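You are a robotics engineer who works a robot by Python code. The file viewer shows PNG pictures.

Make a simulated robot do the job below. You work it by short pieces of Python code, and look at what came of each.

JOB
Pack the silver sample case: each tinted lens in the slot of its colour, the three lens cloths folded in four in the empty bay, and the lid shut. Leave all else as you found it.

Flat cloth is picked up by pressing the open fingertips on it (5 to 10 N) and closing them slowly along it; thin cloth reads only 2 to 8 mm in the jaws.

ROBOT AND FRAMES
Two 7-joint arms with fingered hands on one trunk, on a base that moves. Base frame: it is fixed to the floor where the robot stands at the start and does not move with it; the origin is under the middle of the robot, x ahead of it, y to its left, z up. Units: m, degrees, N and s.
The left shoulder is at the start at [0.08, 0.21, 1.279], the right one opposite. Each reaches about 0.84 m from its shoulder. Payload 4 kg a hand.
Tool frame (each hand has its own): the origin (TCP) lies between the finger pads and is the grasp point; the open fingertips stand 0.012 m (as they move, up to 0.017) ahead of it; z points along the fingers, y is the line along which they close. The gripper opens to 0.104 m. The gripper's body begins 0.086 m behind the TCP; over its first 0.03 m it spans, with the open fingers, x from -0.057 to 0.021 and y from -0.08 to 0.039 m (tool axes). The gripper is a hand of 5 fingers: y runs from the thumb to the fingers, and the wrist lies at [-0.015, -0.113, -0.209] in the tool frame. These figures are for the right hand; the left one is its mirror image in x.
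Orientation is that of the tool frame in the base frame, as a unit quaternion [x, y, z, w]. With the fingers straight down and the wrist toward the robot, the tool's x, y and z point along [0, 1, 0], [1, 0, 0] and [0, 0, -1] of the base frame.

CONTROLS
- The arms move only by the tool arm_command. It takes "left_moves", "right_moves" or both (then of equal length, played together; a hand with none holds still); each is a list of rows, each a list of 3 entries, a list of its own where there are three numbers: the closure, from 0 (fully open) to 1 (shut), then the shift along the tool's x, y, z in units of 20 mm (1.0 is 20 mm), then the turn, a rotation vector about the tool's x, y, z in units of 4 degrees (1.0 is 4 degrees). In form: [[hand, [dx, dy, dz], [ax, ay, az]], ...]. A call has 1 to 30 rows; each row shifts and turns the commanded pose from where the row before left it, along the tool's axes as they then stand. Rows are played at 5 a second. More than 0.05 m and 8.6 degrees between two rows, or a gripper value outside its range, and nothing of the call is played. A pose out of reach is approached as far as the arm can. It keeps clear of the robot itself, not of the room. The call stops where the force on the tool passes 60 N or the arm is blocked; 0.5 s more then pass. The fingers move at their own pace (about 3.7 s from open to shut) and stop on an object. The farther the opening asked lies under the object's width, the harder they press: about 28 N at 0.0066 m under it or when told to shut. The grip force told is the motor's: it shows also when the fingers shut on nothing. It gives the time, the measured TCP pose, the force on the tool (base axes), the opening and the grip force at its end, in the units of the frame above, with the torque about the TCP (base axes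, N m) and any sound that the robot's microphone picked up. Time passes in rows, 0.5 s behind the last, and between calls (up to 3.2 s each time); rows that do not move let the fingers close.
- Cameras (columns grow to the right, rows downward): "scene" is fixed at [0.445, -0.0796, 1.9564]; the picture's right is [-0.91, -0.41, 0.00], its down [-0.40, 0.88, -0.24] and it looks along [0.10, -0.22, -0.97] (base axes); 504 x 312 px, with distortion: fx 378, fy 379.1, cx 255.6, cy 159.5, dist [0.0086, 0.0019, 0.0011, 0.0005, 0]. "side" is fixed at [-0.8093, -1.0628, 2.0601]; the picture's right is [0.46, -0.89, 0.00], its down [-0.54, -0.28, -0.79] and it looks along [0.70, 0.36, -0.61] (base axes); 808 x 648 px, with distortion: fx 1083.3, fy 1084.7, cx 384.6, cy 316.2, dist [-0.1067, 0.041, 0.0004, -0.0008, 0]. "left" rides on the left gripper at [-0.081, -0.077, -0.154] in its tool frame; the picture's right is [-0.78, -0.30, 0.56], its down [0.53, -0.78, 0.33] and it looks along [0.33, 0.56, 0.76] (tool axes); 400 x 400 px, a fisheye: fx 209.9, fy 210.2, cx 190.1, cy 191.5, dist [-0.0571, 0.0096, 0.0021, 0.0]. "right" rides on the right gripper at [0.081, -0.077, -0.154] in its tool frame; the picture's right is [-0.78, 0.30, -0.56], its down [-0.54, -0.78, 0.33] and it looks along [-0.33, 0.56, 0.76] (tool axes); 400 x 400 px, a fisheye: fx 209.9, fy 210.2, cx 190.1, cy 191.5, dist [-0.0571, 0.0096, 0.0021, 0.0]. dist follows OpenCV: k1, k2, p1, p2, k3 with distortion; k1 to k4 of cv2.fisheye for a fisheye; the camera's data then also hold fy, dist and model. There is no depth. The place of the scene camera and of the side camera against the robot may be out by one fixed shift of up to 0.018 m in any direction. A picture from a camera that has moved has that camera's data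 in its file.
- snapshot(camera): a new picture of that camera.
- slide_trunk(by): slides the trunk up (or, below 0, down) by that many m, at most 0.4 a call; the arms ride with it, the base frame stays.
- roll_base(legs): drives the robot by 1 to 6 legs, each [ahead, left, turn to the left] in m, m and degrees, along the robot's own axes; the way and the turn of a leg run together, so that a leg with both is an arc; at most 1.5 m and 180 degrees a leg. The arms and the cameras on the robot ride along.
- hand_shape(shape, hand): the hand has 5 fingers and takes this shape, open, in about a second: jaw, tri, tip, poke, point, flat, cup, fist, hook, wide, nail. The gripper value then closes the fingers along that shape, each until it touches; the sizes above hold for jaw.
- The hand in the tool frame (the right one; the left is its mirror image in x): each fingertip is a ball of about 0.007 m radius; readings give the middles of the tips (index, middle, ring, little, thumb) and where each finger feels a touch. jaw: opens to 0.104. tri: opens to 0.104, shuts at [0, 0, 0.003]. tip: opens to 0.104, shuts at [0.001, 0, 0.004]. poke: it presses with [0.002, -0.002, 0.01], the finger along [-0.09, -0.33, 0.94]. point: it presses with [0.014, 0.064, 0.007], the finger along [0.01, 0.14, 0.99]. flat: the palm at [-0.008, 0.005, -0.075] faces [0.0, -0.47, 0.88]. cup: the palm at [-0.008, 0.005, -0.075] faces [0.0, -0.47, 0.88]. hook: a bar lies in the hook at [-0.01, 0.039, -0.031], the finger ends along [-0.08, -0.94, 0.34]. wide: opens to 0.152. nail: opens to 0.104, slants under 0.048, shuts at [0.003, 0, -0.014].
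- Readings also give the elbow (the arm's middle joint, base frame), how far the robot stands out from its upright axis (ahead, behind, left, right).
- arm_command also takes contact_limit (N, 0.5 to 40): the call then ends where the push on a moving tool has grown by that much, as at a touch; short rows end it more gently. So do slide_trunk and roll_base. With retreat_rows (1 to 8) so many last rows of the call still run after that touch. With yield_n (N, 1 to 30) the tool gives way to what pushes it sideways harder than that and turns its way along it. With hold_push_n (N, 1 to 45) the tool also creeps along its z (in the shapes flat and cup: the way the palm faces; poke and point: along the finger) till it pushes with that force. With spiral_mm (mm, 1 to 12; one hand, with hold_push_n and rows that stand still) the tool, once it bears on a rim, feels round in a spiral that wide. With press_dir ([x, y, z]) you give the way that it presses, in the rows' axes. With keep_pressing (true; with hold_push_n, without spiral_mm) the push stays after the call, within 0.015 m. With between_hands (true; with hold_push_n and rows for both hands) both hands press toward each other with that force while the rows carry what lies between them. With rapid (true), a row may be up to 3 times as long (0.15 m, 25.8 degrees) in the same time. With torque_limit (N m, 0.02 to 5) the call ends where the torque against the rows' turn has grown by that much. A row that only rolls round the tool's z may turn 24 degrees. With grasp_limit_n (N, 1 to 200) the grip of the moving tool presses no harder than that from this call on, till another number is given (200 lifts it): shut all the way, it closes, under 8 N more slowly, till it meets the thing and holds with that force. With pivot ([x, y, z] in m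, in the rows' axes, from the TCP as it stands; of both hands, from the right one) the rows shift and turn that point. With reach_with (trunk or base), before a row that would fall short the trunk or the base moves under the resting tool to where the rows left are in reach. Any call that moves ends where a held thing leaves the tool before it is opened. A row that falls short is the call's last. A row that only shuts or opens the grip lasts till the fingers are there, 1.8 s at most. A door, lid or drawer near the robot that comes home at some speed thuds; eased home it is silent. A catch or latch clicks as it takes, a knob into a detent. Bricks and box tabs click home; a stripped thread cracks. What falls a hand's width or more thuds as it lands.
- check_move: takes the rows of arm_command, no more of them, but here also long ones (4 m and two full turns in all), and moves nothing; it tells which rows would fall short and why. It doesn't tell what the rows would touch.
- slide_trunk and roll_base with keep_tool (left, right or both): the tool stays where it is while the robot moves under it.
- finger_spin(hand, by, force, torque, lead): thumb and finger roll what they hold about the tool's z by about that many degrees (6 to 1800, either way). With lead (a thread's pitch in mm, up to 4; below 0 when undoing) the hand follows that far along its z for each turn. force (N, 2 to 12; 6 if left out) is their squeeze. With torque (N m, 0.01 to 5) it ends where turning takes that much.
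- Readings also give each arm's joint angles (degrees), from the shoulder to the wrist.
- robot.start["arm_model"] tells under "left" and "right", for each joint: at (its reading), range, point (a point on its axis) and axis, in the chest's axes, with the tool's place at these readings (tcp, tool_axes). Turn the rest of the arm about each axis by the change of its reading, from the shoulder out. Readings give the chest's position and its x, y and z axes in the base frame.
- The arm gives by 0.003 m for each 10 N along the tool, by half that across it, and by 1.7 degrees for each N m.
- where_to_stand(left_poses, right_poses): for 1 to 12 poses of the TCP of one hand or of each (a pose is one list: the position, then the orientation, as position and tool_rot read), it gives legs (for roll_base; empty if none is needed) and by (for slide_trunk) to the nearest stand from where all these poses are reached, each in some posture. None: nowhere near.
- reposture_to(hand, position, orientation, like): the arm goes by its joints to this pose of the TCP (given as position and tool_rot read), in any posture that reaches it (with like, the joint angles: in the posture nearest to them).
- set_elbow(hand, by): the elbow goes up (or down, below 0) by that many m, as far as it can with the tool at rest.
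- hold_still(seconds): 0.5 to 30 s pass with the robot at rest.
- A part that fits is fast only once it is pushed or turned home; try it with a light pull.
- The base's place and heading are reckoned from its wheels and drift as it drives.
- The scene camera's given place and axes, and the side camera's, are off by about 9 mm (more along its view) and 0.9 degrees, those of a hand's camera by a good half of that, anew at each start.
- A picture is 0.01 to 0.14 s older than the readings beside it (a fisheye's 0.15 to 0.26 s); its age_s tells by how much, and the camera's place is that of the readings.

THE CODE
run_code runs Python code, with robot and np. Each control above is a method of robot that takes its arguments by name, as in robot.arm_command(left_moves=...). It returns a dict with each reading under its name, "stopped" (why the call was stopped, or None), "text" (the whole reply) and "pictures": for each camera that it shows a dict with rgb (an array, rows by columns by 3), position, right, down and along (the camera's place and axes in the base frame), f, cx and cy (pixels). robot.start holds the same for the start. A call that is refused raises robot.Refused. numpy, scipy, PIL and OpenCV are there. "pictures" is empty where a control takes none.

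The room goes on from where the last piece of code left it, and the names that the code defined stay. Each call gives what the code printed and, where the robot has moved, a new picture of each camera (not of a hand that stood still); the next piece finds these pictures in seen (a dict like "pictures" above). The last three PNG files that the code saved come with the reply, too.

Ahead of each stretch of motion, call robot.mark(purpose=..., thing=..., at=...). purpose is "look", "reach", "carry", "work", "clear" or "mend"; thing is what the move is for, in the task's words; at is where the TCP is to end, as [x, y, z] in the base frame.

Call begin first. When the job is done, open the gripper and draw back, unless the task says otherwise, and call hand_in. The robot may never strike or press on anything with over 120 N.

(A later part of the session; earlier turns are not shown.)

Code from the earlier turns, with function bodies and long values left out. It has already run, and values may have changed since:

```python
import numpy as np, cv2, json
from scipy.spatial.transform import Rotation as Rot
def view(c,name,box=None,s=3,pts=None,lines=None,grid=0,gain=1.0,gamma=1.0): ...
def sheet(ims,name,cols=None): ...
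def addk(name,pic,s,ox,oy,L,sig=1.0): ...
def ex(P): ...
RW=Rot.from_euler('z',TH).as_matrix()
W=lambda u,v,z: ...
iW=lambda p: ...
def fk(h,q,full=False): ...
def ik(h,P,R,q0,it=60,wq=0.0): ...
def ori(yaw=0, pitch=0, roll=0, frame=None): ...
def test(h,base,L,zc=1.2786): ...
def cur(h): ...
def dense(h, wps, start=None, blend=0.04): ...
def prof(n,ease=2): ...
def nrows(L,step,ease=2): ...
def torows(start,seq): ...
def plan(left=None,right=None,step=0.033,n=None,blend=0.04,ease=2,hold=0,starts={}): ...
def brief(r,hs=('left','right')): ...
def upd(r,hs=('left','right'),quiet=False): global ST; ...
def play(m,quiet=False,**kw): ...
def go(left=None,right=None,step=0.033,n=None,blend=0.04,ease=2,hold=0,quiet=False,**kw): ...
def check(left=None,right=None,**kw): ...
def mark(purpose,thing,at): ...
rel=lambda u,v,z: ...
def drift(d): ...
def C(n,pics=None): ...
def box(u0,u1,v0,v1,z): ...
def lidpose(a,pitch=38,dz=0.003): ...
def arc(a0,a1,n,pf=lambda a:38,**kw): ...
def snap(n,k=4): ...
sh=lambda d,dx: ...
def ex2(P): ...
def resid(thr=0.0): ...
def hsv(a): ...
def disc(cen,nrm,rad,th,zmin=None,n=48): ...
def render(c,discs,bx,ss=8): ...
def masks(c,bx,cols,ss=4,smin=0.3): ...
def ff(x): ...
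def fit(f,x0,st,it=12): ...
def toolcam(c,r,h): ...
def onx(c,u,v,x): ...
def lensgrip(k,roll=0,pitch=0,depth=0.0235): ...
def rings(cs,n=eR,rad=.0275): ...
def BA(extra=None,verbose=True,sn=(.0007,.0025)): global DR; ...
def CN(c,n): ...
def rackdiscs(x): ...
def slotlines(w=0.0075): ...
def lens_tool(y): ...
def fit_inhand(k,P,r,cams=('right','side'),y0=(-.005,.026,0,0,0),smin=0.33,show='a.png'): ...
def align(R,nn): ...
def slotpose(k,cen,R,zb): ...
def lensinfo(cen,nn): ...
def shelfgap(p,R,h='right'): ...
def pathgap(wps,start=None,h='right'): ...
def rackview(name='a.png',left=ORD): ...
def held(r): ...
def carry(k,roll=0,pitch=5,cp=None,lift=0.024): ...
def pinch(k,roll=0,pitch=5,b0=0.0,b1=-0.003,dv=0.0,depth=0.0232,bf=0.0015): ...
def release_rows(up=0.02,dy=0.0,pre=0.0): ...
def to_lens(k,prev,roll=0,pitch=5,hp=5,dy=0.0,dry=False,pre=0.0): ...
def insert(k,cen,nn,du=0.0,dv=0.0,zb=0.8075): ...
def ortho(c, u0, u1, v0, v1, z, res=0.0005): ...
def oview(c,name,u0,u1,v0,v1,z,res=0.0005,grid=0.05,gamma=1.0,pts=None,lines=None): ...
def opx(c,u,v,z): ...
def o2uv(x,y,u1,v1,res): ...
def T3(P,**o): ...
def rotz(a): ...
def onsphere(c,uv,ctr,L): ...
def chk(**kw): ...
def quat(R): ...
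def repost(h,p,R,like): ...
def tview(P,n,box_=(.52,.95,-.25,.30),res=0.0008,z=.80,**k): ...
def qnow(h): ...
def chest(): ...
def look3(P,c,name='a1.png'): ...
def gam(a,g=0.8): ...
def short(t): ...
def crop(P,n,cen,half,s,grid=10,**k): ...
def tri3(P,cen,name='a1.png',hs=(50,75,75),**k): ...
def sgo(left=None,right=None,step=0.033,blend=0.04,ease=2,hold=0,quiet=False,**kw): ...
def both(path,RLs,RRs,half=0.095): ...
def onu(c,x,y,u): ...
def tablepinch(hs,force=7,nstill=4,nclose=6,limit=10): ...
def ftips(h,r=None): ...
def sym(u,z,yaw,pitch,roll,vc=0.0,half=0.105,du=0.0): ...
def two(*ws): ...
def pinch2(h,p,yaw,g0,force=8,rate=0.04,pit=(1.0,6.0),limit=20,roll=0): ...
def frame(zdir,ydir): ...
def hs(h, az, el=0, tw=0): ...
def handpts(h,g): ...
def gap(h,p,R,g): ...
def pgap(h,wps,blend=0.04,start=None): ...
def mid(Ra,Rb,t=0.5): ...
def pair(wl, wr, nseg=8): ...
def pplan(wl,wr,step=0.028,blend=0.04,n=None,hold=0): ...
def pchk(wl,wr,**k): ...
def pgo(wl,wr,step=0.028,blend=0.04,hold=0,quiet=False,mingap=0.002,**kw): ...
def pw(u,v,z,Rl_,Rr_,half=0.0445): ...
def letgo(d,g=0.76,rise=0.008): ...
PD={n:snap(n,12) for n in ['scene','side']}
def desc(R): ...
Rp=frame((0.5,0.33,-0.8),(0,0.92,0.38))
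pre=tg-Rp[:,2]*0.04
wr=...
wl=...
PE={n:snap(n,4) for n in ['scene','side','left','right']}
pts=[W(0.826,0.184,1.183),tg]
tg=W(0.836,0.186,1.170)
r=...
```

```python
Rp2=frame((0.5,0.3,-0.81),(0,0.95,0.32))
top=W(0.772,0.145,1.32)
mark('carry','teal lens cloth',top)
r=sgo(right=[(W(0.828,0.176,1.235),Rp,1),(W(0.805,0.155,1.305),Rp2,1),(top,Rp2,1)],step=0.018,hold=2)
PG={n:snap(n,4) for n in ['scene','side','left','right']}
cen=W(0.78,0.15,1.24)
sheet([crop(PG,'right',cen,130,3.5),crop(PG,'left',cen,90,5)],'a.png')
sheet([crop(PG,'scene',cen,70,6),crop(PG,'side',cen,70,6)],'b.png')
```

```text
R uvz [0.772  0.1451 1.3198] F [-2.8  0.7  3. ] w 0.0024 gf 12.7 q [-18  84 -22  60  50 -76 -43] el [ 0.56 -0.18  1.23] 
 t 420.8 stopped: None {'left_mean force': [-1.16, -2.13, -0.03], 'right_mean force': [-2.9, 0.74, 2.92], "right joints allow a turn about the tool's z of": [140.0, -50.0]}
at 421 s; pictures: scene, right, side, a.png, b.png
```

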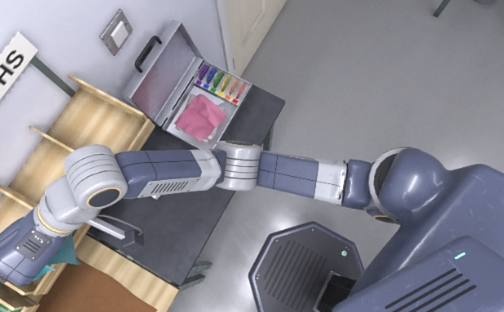

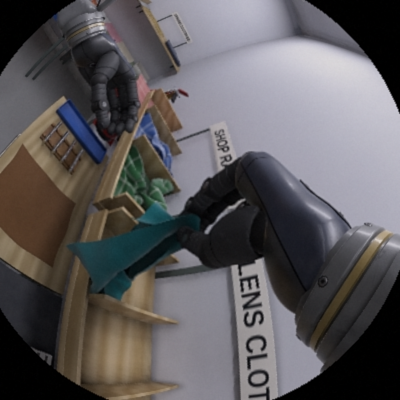

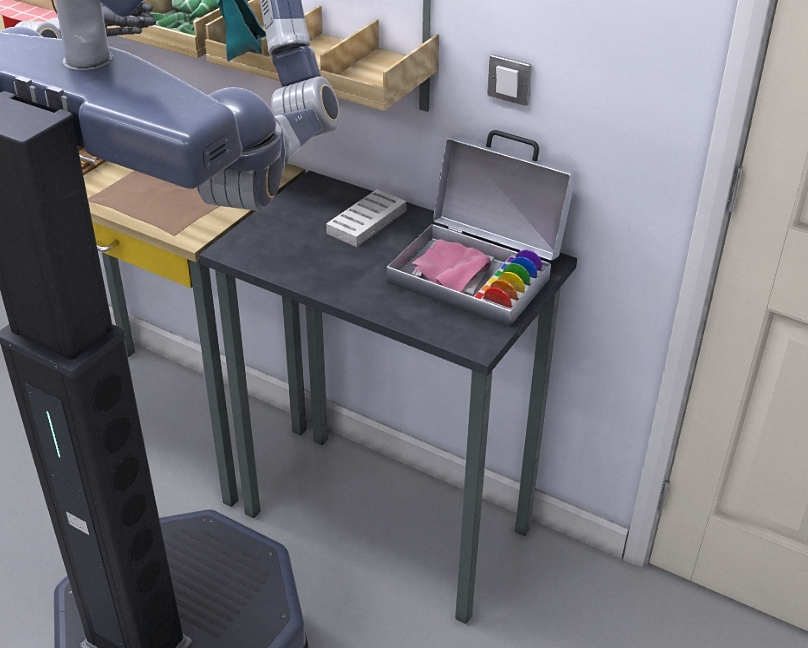

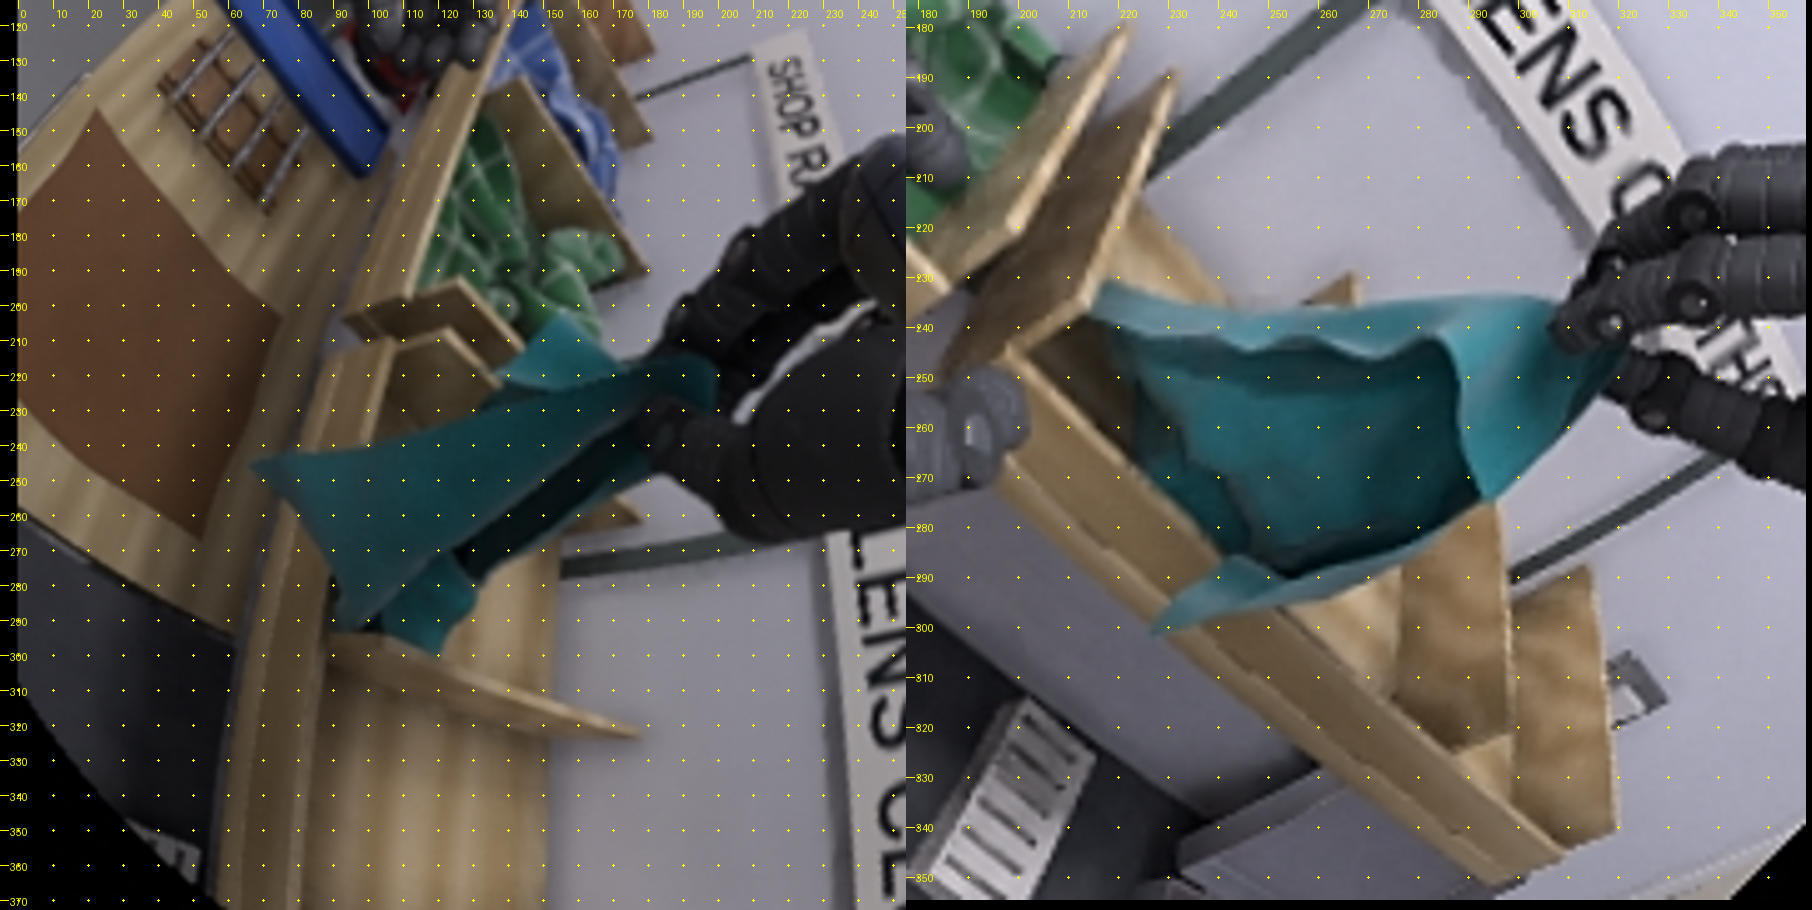

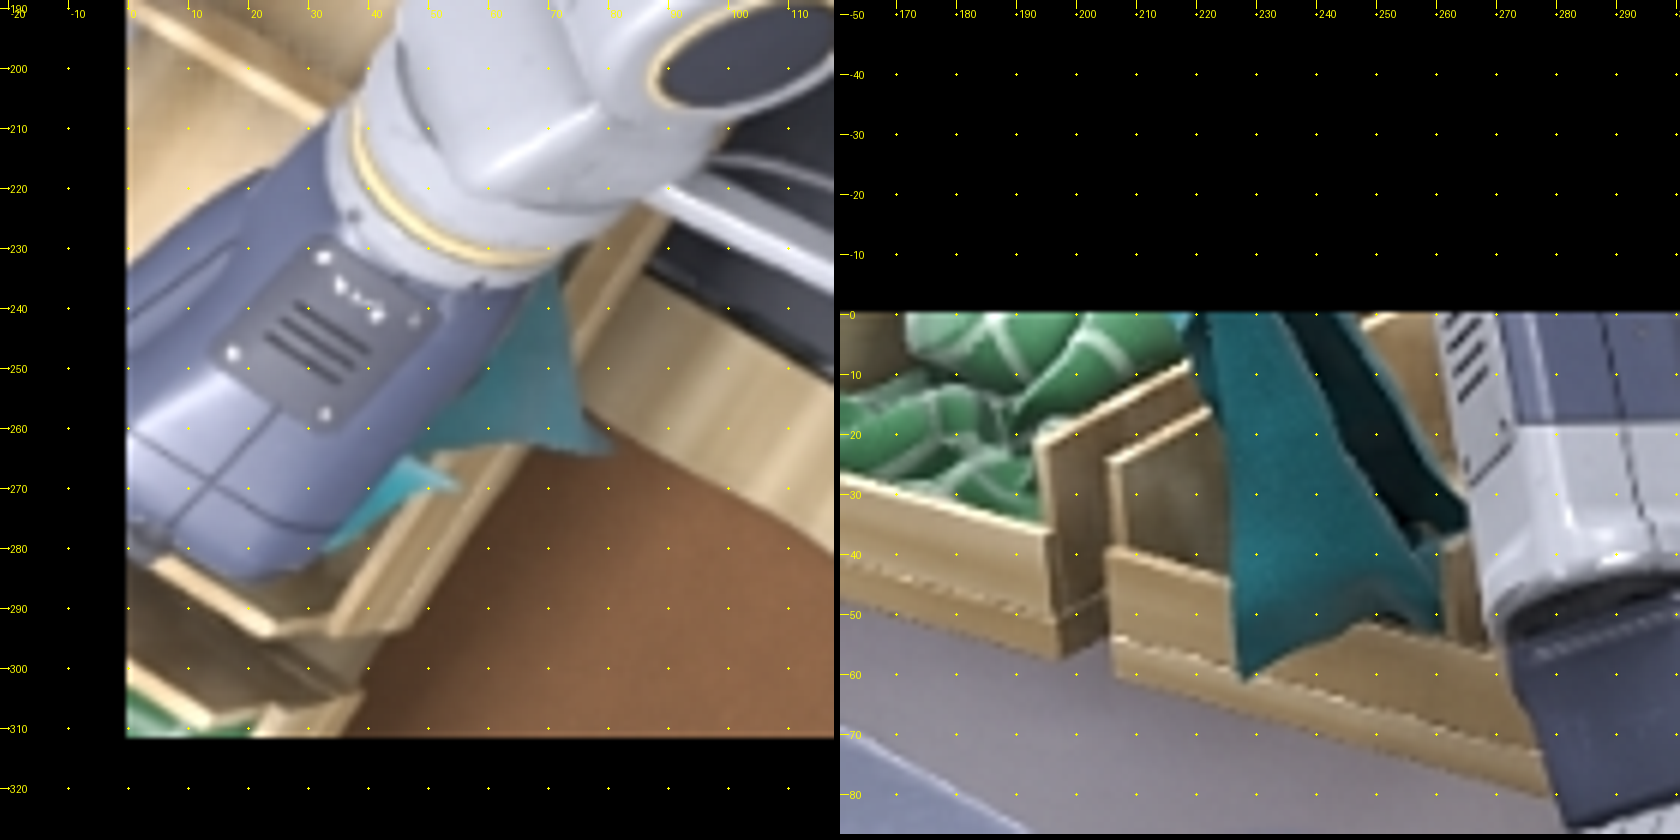

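```python
print('R',T3(PG,right=(67,246),left=(226,301),scene=(81,264),side=(227.5,61)))
print('L',T3(PG,left=(294.5,275),scene=(55,270)))
print('L?',T3(PG,left=(294.5,275),right=(135,219)))
print('fold',T3(PG,left=(286,243),right=(157,203)),T3(PG,left=(286,243),scene=(33,280)))
Lc=W(*T3(PG,left=(294.5,275),scene=(55,270))[0])
PG2={n:snap(n,10) for n in ['scene','left','right']}
sheet([view(C('right',PG2),None,box=(110,180,215,270),s=9,grid=10,gamma=0.6,pts=[Lc]),view(C('left',PG2),None,box=(245,215,335,305),s=9,grid=10,gamma=0.7,pts=[Lc])],'a.png')
view(C('scene',PG2),'b.png',box=(20,225,95,295),s=10,grid=5,pts=[Lc])
```

```text
R (array([0.7535, 0.1451, 1.1612]), array([0.0026, 0.0015, 0.0015, 0.0011]))
L (array([0.7395, 0.1476, 1.2799]), array([0.0023, 0.0023]))
L? (array([0.7411, 0.1454, 1.2805]), array([0.0028, 0.0028]))
fold (array([0.7639, 0.1795, 1.2884]), array([0.0013, 0.0013])) (array([0.7624, 0.1789, 1.2869]), array([0.0009, 0.0009]))
at 421 s; pictures: a.png, b.png
```

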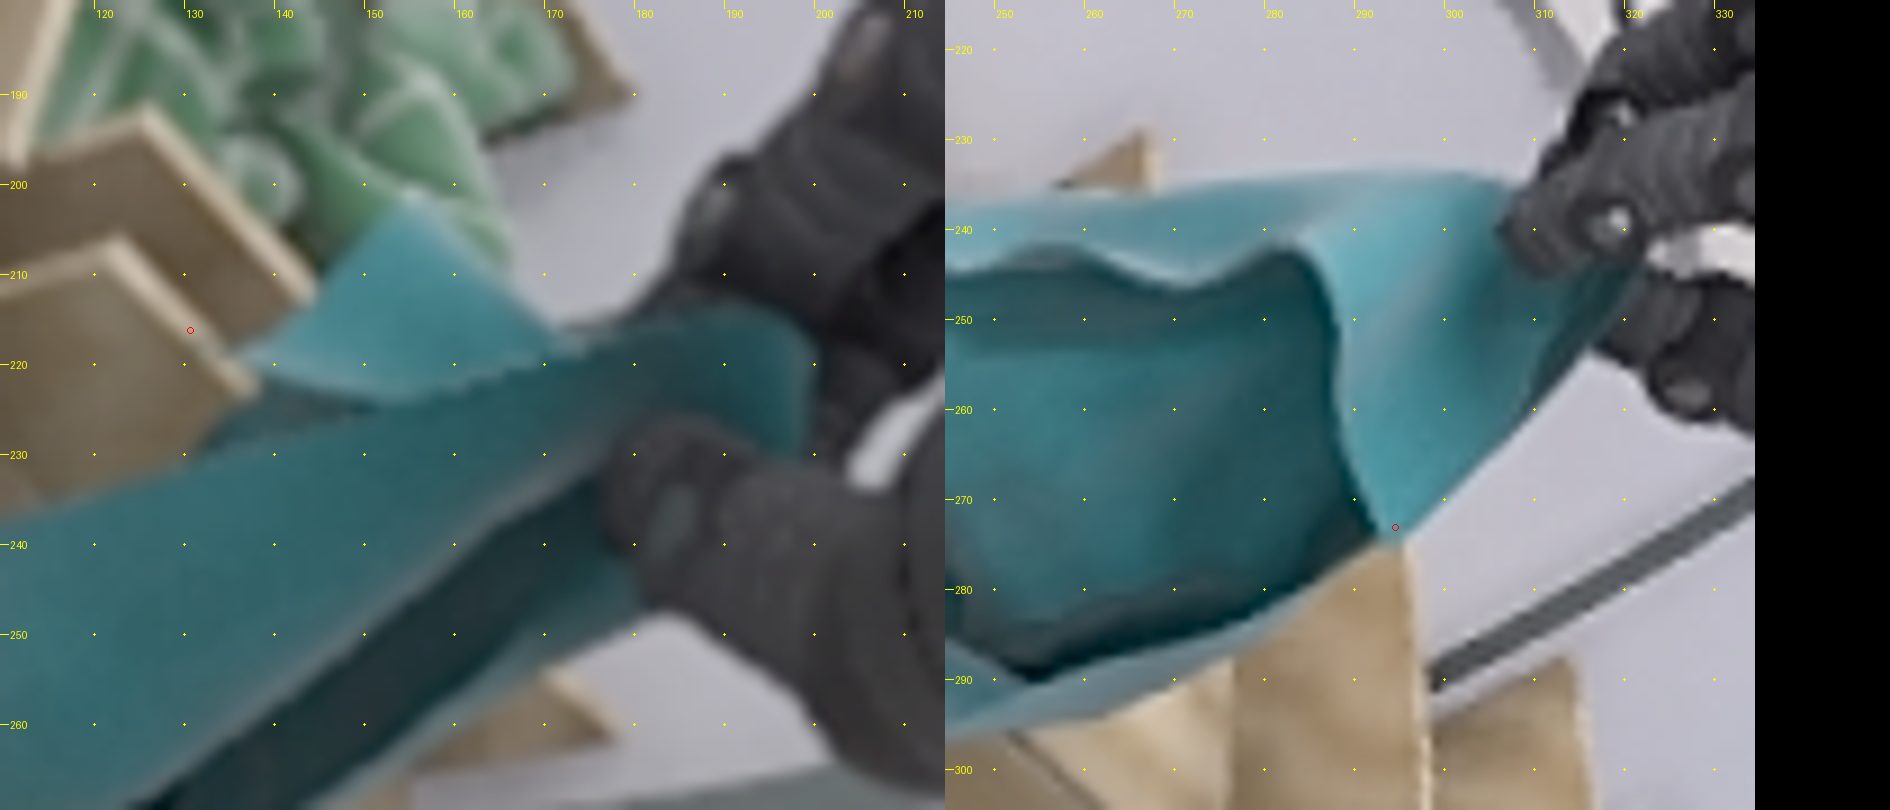

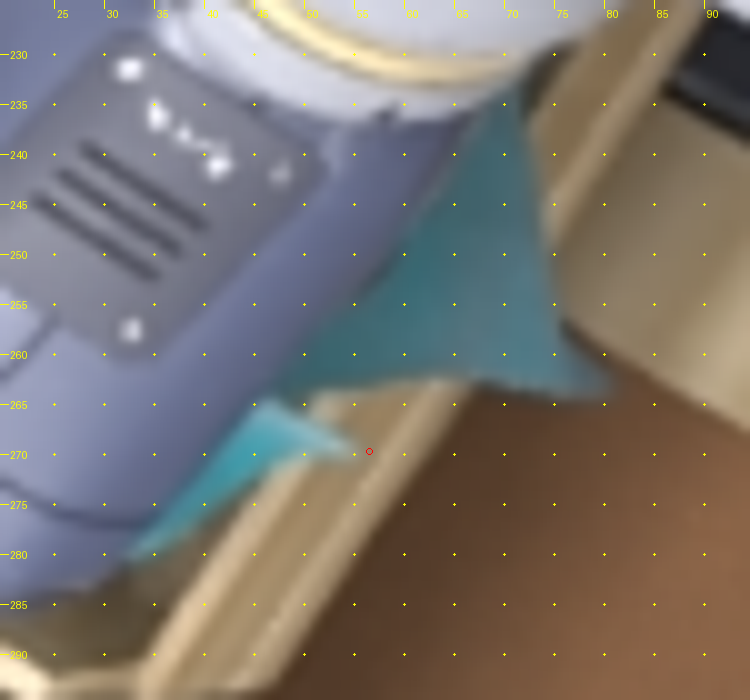

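```python
def hh(pl,Rl,gl,pr,Rr,gr):
    A,ra=handpts('left',gl); B,rb=handpts('right',gr)
    A=pl+A@Rl.T; B=pr+B@Rr.T
    D=np.linalg.norm(A[:,None]-B[None],axis=2)-ra[:,None]-rb[None]
    i,j=np.unravel_index(D.argmin(),D.shape); return round(float(D.min()),4),int(i),int(j)
pr0,Rr0=cur('right')
A=W(0.7405,0.146,1.280);B=W(0.762,0.140,1.315);Cc=W(0.763,0.179,1.288)
un=lambda x:x/np.linalg.norm(x)
for yw,pt in [(-40,20),(-45,10),(-55,20),(-30,25),(-60,0)]:
    Q=RW@Rot.from_euler('z',yw,degrees=True).as_matrix()@Rot.from_euler('y',pt,degrees=True).as_matrix()@RW.T
    pr1=W(0.775,0.14,1.33); Rr1=Q@Rr0
    A1,B1,C1=[pr1+Q@(x-pr0) for x in (A,B,Cc)]
    e1,e2=un(B1-A1),un(C1-A1); n=un(np.cross(e1,e2)); bis=un(e1+e2)
    zl=un(0.35*e1+e2); Rl=frame(RW.T@zl,RW.T@n)
    gl=A1+0.011*e1+0.013*e2
    print(yw,pt,'A',np.round(iW(A1),3),'R',desc(Rr1),'L',desc(Rl),hh(gl,Rl,0.72,pr1,Rr1,1),short(chk(left=[(gl-0.045*zl,Rl,0.72),(gl,Rl,0.72)],right=[(pr1,Rr1,1)])))
```

```text
-40 20 A [0.742 0.168 1.303] R z(0.33 0.11 -0.94) y(0.68 0.66 0.32) L z(0.98 0.03 0.18) y(-0.16 0.64 0.76) (0.0159, 0, 0) OK
-45 10 A [0.749 0.167 1.296] R z(0.46 -0.03 -0.89) y(0.70 0.63 0.33) L z(0.95 -0.03 0.31) y(-0.19 0.73 0.65) (0.0159, 0, 0) OK
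-55 20 A [0.751 0.176 1.303] R z(0.35 0.02 -0.94) y(0.83 0.46 0.32) L z(0.96 -0.23 0.18) y(0.01 0.65 0.76) (0.0159, 0, 0) OK
-30 25 A [0.736 0.163 1.307] R z(0.24 0.21 -0.95) y(0.58 0.75 0.31) L z(0.97 0.19 0.12) y(-0.21 0.56 0.80) (0.0159, 0, 0) OK
-60 0 A [0.76  0.168 1.29 ] R z(0.51 -0.28 -0.82) y(0.81 0.48 0.34) L z(0.88 -0.22 0.42) y(-0.04 0.85 0.53) (0.0159, 0, 0) OK
at 421 s; pictures: scene, side
```

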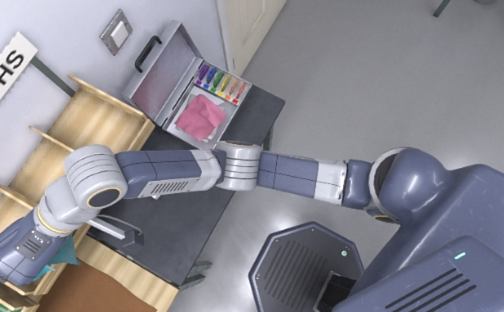

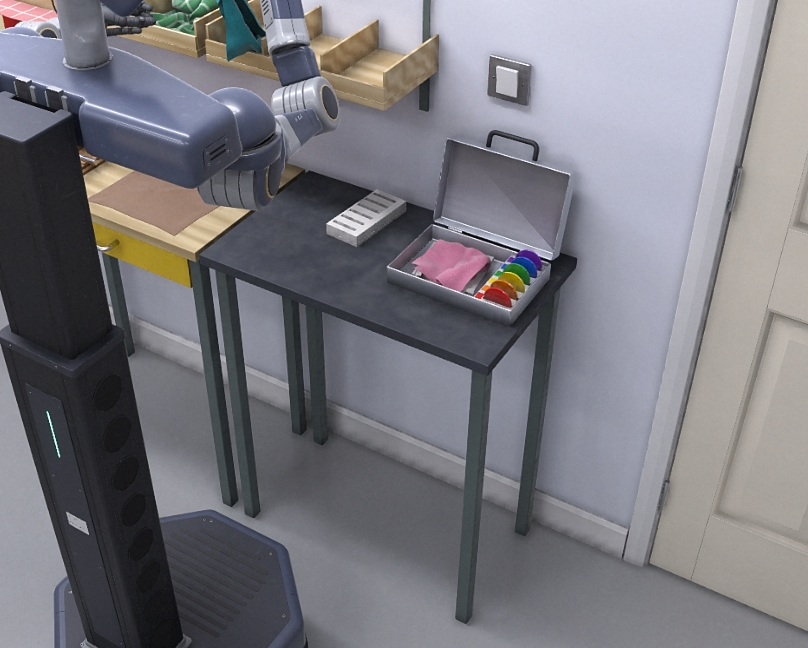

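```python
yw,pt=-48,15
Q=RW@Rot.from_euler('z',yw,degrees=True).as_matrix()@Rot.from_euler('y',pt,degrees=True).as_matrix()@RW.T
pr1=W(0.775,0.14,1.33); Rr1=Q@Rr0
A1,B1,C1=[pr1+Q@(x-pr0) for x in (A,B,Cc)]
e1,e2=un(B1-A1),un(C1-A1); n=un(np.cross(e1,e2))
Rl=frame((0.93,-0.3,0.2),RW.T@n); zl=Rl[:,2]
gl=A1+0.011*e1+0.013*e2
print(iW(gl),desc(Rl),RW.T@n,hh(gl,Rl,0.7,pr1,Rr1,1))
mark('reach','teal lens cloth corner',gl)
r=sgo(left=[(gl-0.05*zl,Rl,0.68)],right=[(pr1,Rr1,1)],step=0.022,hold=2)
PH={n:snap(n,6) for n in ['scene','side','left','right']}
sheet([crop(PH,'right',gl,60,7,pts=[A1],gamma=0.7),crop(PH,'left',gl,60,7,pts=[A1],gamma=0.7)],'a.png')
sheet([crop(PH,'scene',gl,50,8,pts=[A1]),crop(PH,'side',W(0.78,0.15,1.22),60,6.6)],'b.png')
```

```text
[0.7654 0.1653 1.3078] z(0.93 -0.30 0.20) y(0.05 0.66 0.75) [-0.1091  0.6984  0.7073] (0.0141, 0, 0)
L uvz [0.7197 0.1804 1.2971] F [-1.7 -0.3  0.1] w 0.035 gf 0.0 q [-42   8  49 118  -6   4  52] el [0.29 0.13 0.98] 
R uvz [0.775  0.1401 1.3305] F [-0.4  1.   0.8] w 0.0024 gf 13.3 q [-28  90 -32  57  14 -87  13] el [ 0.55 -0.13  1.26] 
 t 426.0 stopped: None {'left_mean force': [-1.63, -0.3, -0.41], 'right_mean force': [-0.22, 0.68, 0.81], "left joints allow a turn about the tool's z of": [0.0, -80.0], "right joints allow a turn about the tool's z of": [60.0, -60.0]}
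at 426 s; pictures: scene, right, left, side, a.png, b.png
```

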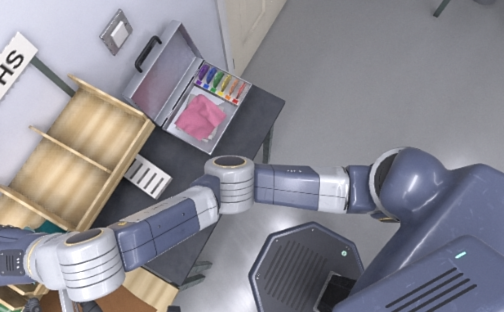

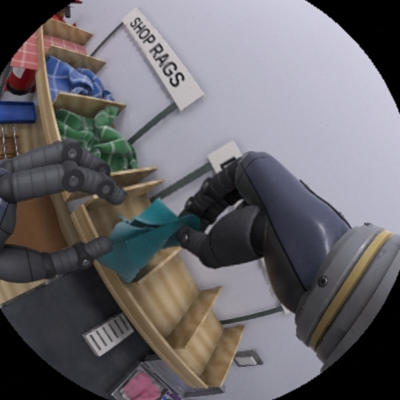

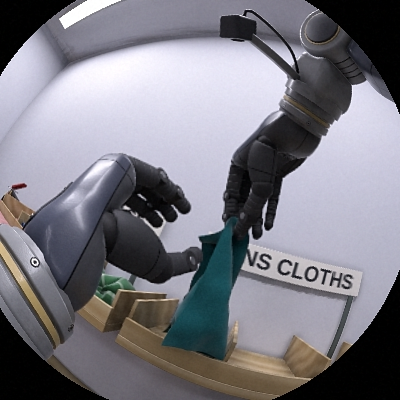

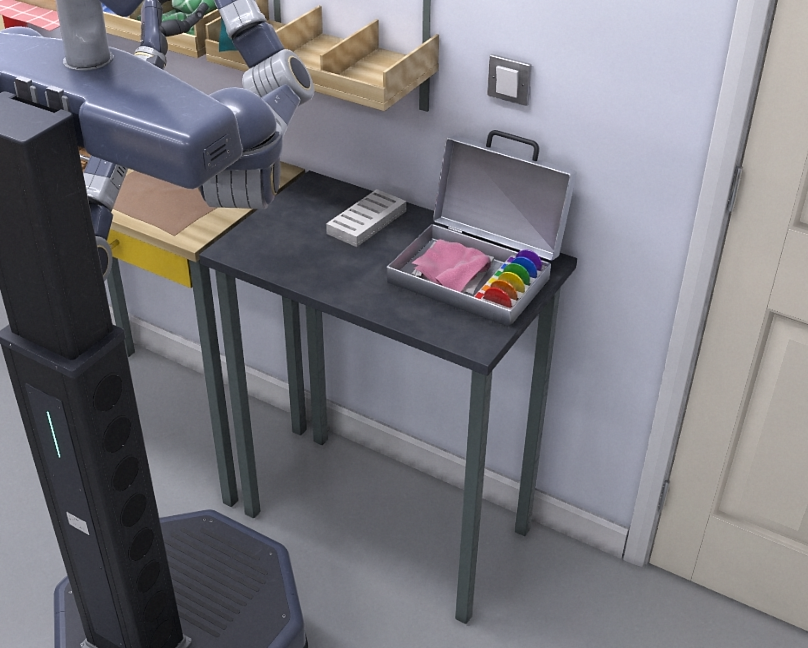

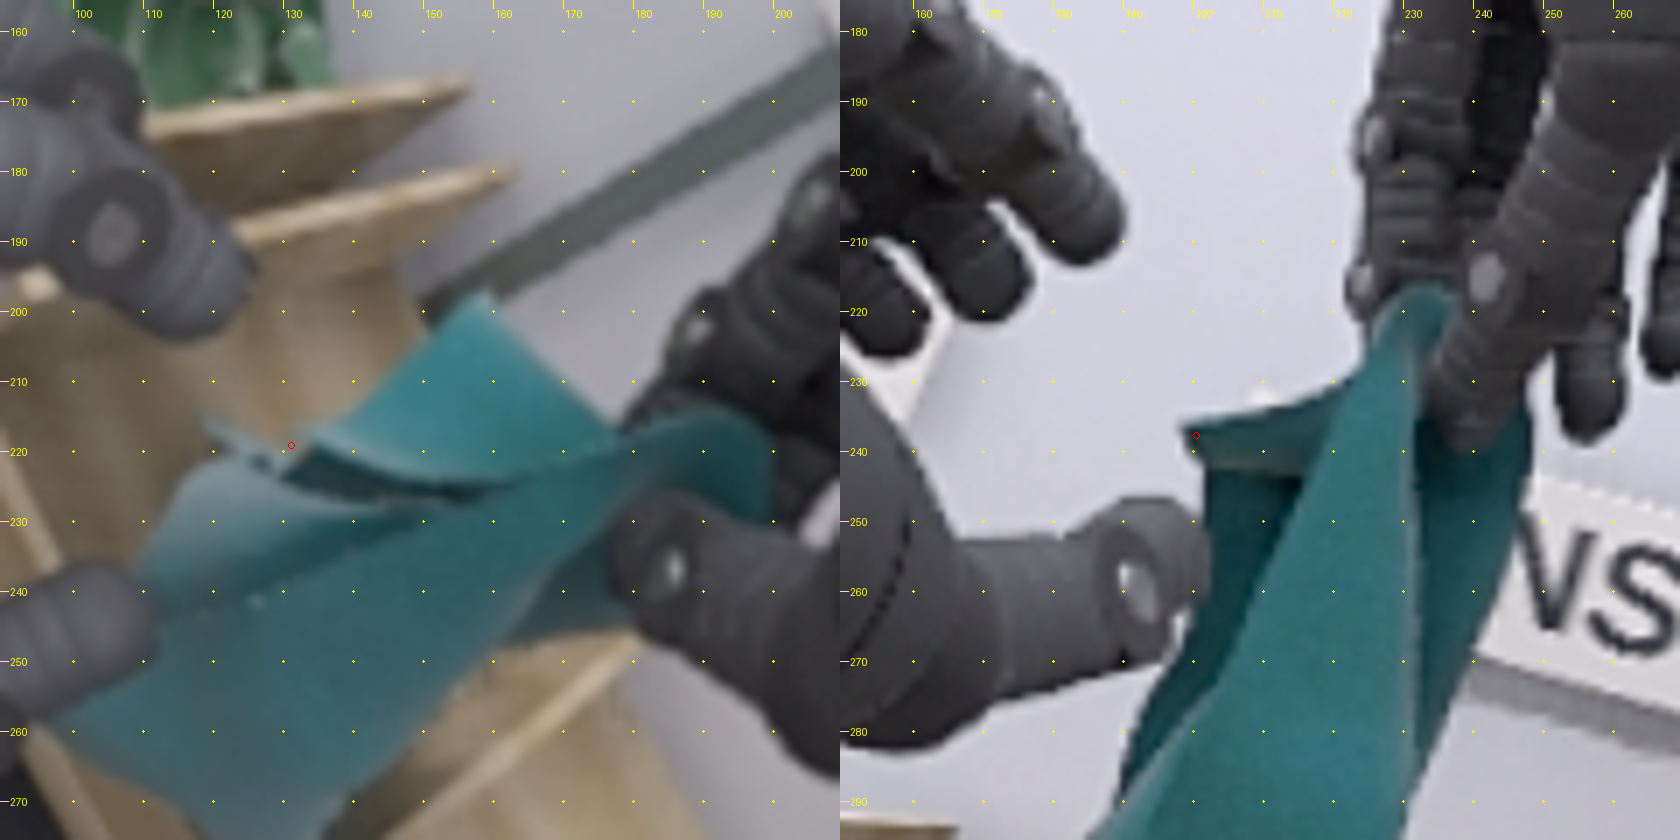

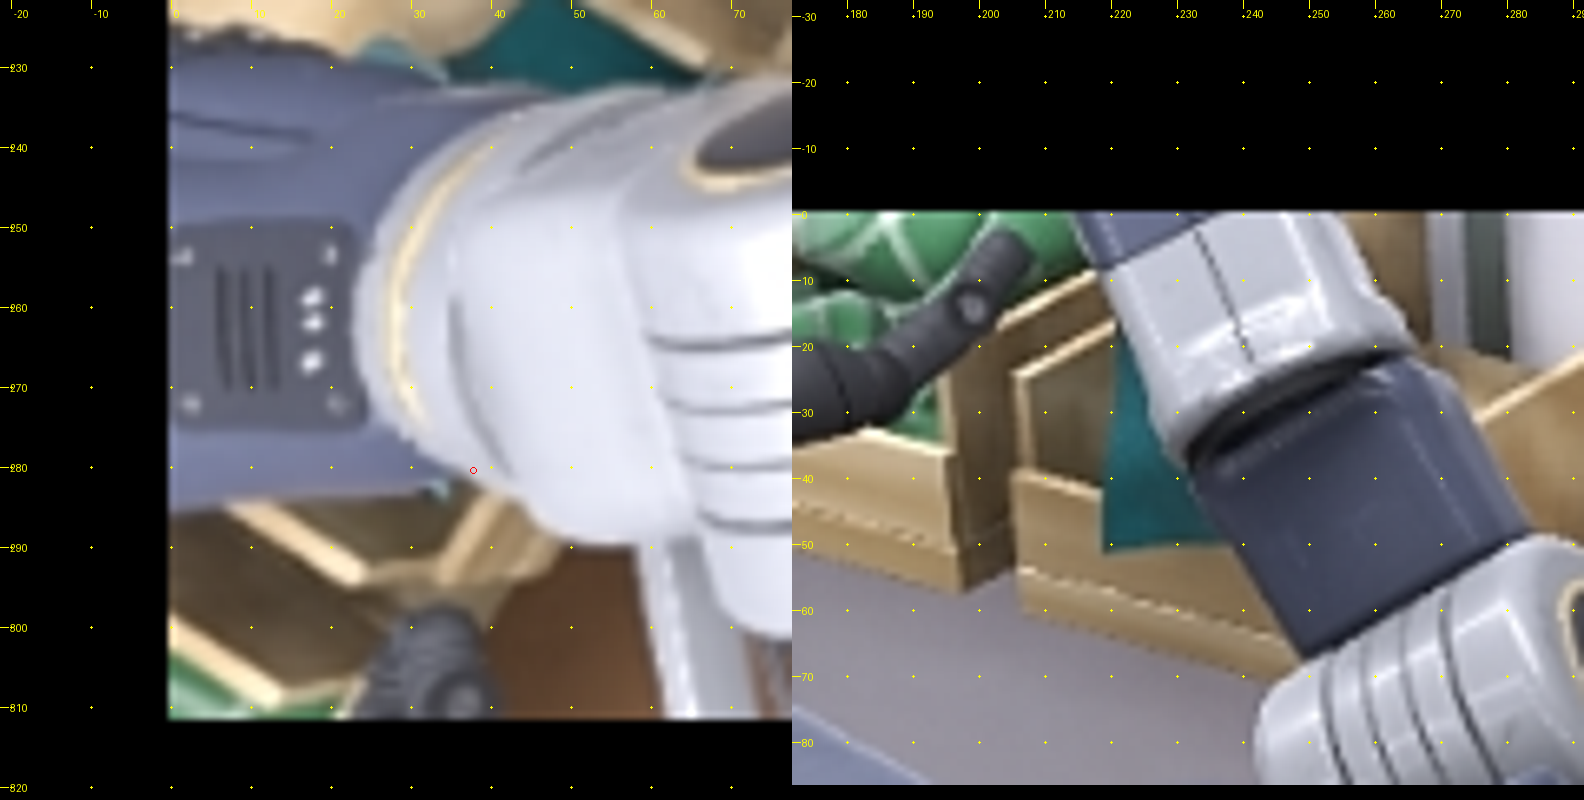

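```python
print('corner',T3(PH,right=(134,216.5),left=(198.5,237)))
print('fold',T3(PH,right=(158.5,197.5),left=(212,233)),T3(PH,right=(158.5,197.5),left=(201,242)))
# R front edge: match points along the edge
cl,cr=C('left',PH),C('right',PH)
Rl_edge=[(226,223),(221,235),(216,245),(211,257),(205,270),(197,282),(185,305),(162,345)]
Rr_edge=np.array([(186,215),(176,219.5),(160,225),(150,228),(137,234),(125,239),(112,242),(100,250)],float)
tt=np.linspace(0,len(Rr_edge)-1,200); RR=np.c_[np.interp(tt,range(len(Rr_edge)),Rr_edge[:,0]),np.interp(tt,range(len(Rr_edge)),Rr_edge[:,1])]
E=[]
for q in Rl_edge:
    best=min(((T3(PH,right=tuple(p),left=q),p) for p in RR),key=lambda x:x[0][1].sum()); print(q,np.round(best[1]),np.round(best[0][0],4),best[0][1]); E.append(best[0][0])
print('Rcorner',T3(PH,left=(162,345),side=(218.5,51)))
pl,Rl_=cur('left')
print([np.round(iW(gl+Rl@np.array(t)),4) for t in [(0,-0.025,0.003),(-0.006,0.024,0.004)]])
```

```text
corner (array([0.7519, 0.1731, 1.3007]), array([0.0011, 0.0011]))
fold (array([0.7815, 0.1737, 1.3156]), array([0.0047, 0.0047])) (array([0.7963, 0.1805, 1.3041]), array([0.0005, 0.0005]))
(226, 223) [168. 222.] [0.7601 0.1536 1.3262] [0. 0.]
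(221, 235) [159. 225.] [0.7632 0.1547 1.3126] [0. 0.]
(216, 245) [150. 228.] [0.7643 0.1561 1.3006] [0. 0.]
(211, 257) [140. 233.] [0.7645 0.1565 1.2866] [0. 0.]
(205, 270) [130. 237.] [0.764  0.1572 1.2712] [0. 0.]
(197, 282) [118. 241.] [0.7596 0.1593 1.2561] [0. 0.]
(185, 305) [101. 249.] [0.7514 0.1595 1.2295] [0. 0.]
(162, 345) [100. 250.] [0.7928 0.1658 1.1624] [0.0071 0.0071]
Rcorner (array([0.749 , 0.1631, 1.1786]), array([0.0007, 0.0007]))
[array([0.7669, 0.148 , 1.2896]), array([0.7682, 0.1758, 1.3304])]
at 426 s; pictures: none, as the robot has not moved
```

```python
print([j['range'] for j in robot.start['arm_model']['left']['joints']] if 'joints' in robot.start['arm_model']['left'] else robot.start['arm_model']['left'])
gin=W(0.7725,0.1834,1.311); gcl=W(0.7725,0.168,1.306)
Rs=frame((0.85,-0.45,-0.25),(0.45,0.4,0.8))
paths={'in':[(gin,Rl,0.68),(gcl,Rl,1)],
'sail':[(gin,Rl,0.68),(W(0.755,0.175,1.39),Rl,1)],
'sail2':[(gin,Rl,0.68),(W(0.755,0.175,1.39),Rs,1)],
'all':[(gin,Rl,0.68),(W(0.755,0.175,1.39),Rs,1),(W(0.67,0.20,1.39),ori(-30,50,-15),1),(W(0.585,0.105,1.075),ori(-25,25,-18),1),(W(0.58,0.105,0.92),ori(-25,25,-18),1),(W(0.80,0.105,0.86),ori(-20,15,-18),1)]}
for k,w in paths.items(): print(k,chk(left=w)[:500])
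```

```text
{'at': [-27.4, 35.6, -9.83, 99.68, -16.02, -103.78, 28.79], 'range': [[-107.0, 107.0], [-66.0, 124.0], [-147.0, 147.0], [2.0, 147.0], [-164.0, 164.0], [-115.0, 115.0], [-172.0, 172.0]], 'point': [[0.0775, 0.2114, 0.07], [0.0777, 0.2114, 0.0], [0.1243, 0.1872, -0.0731], [0.2205, 0.1412, -0.2551], [0.2596, 0.1034, -0.1734], [0.3688, 0.0081, -0.0299], [0.411, 0.0081, -0.0857]], 'axis': [[-0.0018, 0.0011, 1.0], [-0.4601, -0.8878, 0.0001], [-0.5183, 0.2687, 0.8119], [-0.5765, -0.811, -0.0996], [-0.5355, 0.4671, -0.7036], [-0.3838, -0.8767, -0.2899], [-0.6031, 0.0002, 0.7977]], 'slides': [False, False, False, False, False, False, False], 'tcp': [0.4826, -0.007, -0.2389], 'tool_axes': [[-0.0005, 1.0, -0.0006], [1.0, 0.0005, 0.0016], [0.0016, -0.0006, -1.0]]}
in 4 rows: every row is in reach
sail 7 rows: every row is in reach
sail2 8 rows: every row is in reach
all 36 rows: every row is in reach
at 426 s; pictures: scene, side
```

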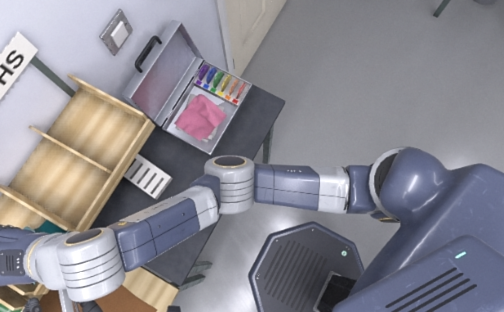

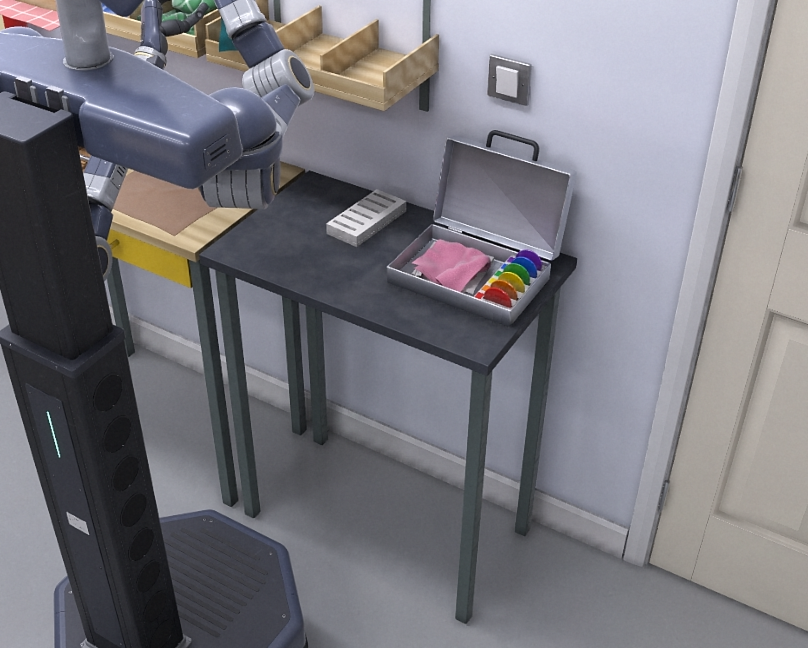

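```python
print(hh(gin,Rl,0.68,pr1,Rr1,1),hh(gcl,Rl,1,pr1,Rr1,1))
r=go(left=[(gin-0.022*Rl[:,2],Rl,0.68),(gin,Rl,0.68)],step=0.012,blend=0.01)
PI={n:snap(n,4) for n in ['left','right']}
sheet([crop(PI,'right',gcl,55,7.5,gamma=0.7),crop(PI,'left',gcl,55,7.5,gamma=0.7)],'a.png')
```

```text
(0.0246, 16, 0) (0.008, 0, 0)
L uvz [0.7728 0.1836 1.3113] F [-1.7 -3.2 -0.8] w 0.035 gf 0.1 q [-18  18  25 109 -14   3  58] el [0.34 0.13 0.99] 
 t 427.9 stopped: None {"left joints allow a turn about the tool's z of": [270.0, -100.0]}
at 428 s; pictures: scene, left, side, a.png
```

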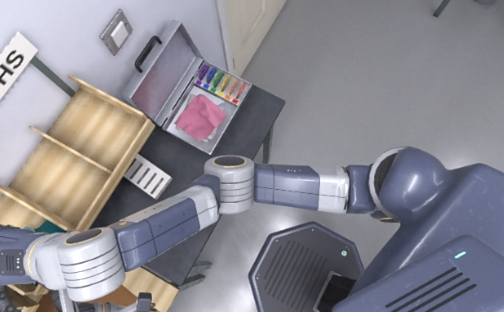

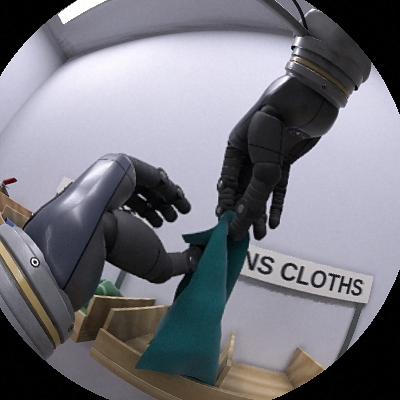

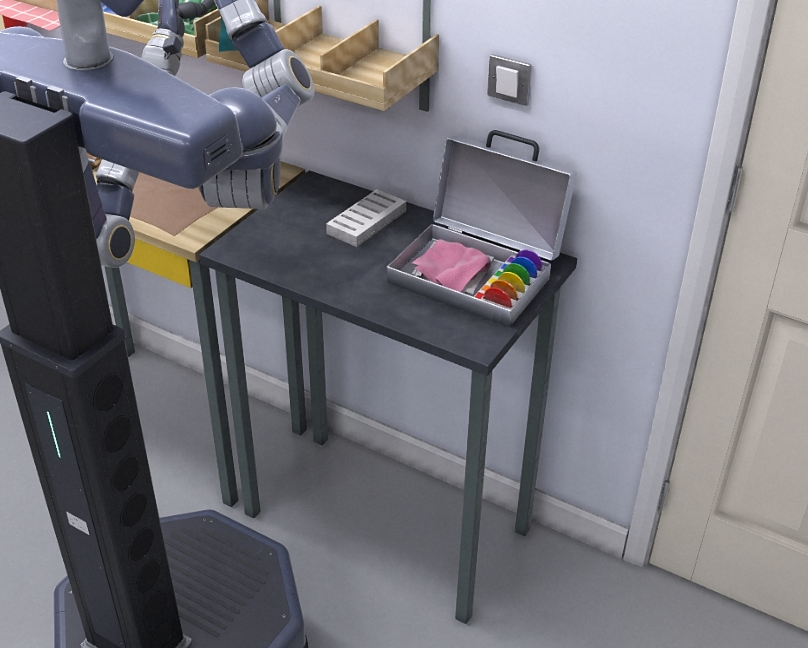

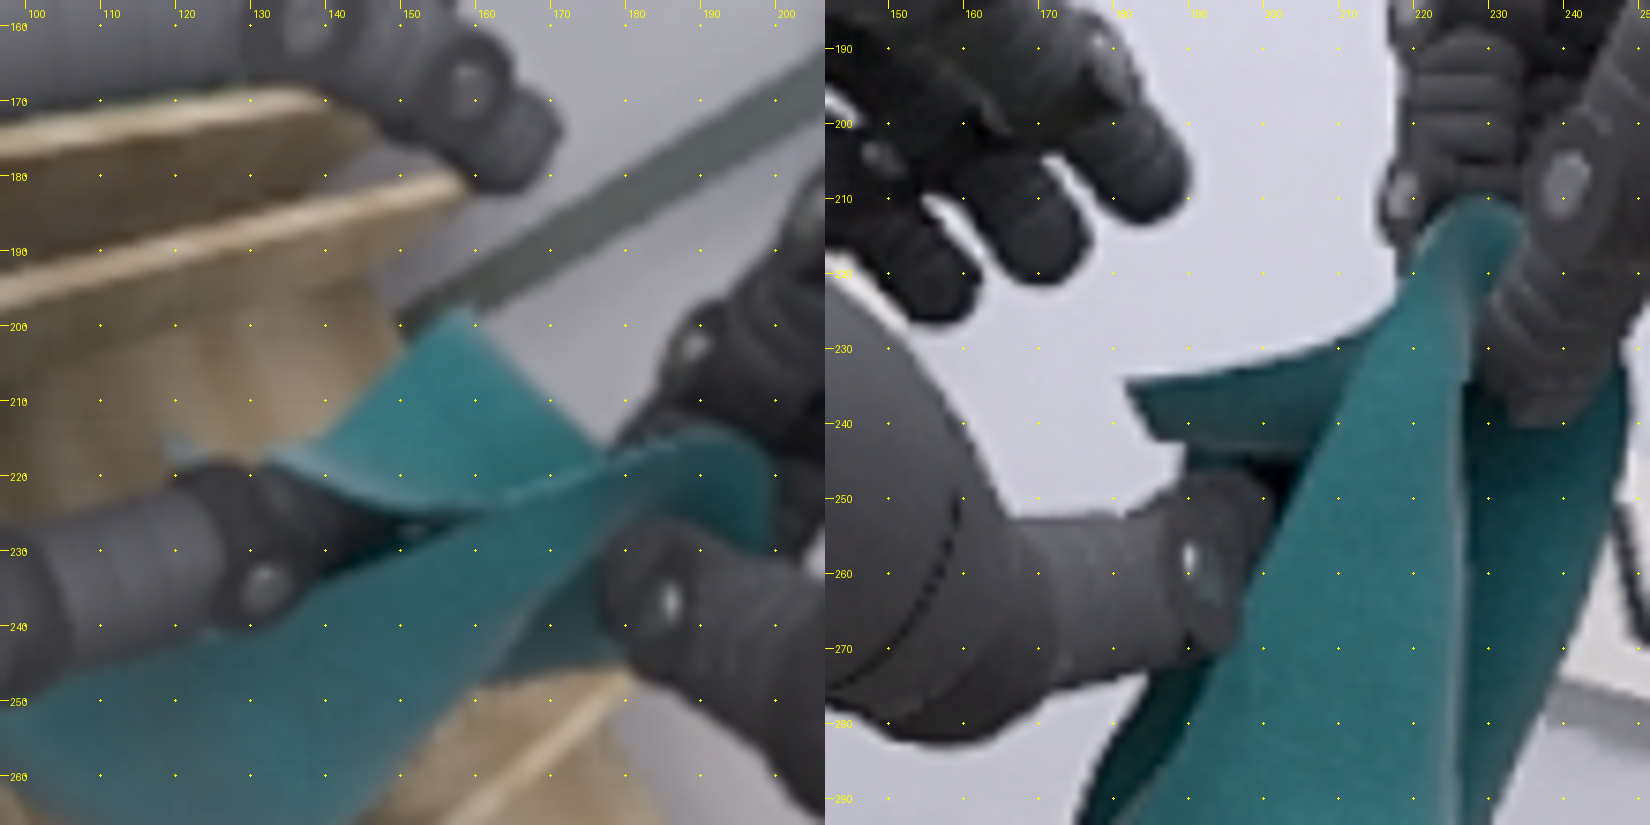

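```python
gcl=W(0.7715,0.1685,1.3055)
p0,R0=cur('left')
seq=[(p0+(gcl-p0)*t,Rl,g) for t,g in zip((0.12,0.3,0.5,0.7,0.88,1,1,1,1),(0.74,0.79,0.84,0.89,0.94,1,1,1,1))]
r=play({'left_moves':torows((p0,R0),seq)},grasp_limit_n=13)
PJ={n:snap(n,4) for n in ['left','right']}
sheet([crop(PJ,'right',gcl,55,7.5,gamma=0.7),crop(PJ,'left',gcl,55,7.5,gamma=0.7)],'a.png')
print(r['text'][:900])
```

```text
L uvz [0.771  0.1683 1.3058] F [-2.2 -1.1  0.8] w 0.0 gf 12.4 q [-27  18  33 109 -14   5  54] el [0.34 0.12 0.99] 
 t 430.2 stopped: None {'left_mean force': [-2.17, -0.73, 0.88], 'right_mean force': [-0.28, 0.98, 0.79], "left joints allow a turn about the tool's z of": [280.0, -80.0]}
clock: 430.2
left_position: [0.7819, 0.1069, 1.3058]
left_tool_rot: [0.376, 0.509, 0.188, 0.752]
left_force: [-2.3, -0.9, 0.8]
left_mean force: [-2.17, -0.73, 0.88]
left_wrist_torque: [0.16, 0.15, 0.21]
left_width: 0.0
left_finger_force: 12.4
left_shape: jaw
left_fingertips: [[-0.0073, 0.003, 0.0041], [0.0104, -0.0003, 0.0041], [0.028, 0.0004, 0.0004], [0.0423, 0.0012, -0.0122], [0.0002, -0.0073, 0.005]]
left_joint angles: [-26.8, 17.7, 32.9, 108.9, -13.5, 4.7, 54.5]
left_elbow: [0.346, 0.088, 0.989]
right_position: [0.7837, 0.0783, 1.3305]
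right_tool_rot: [0.485, 0.85, 0.09, 0.185]
right_force: [-0.3, 1.0, 0.7]
right_mean force: [-0.28, 0.98, 0.79]
right_wrist_torque: [-0.37, 0.12, -0.31]
right_width: 0.0024
right_finger_force: 13.2
right_shape: jaw
right_fingertips: [[0.0065, 0.0088, 0.004], [-0.0112, 0.0059, 0.0038], [-0.0289, 0.0006, -0.0002], [-0.0427, 0.0032, -0.012], [0.0009, -0.0
at 430 s; pictures: scene, left, side, a.png
```

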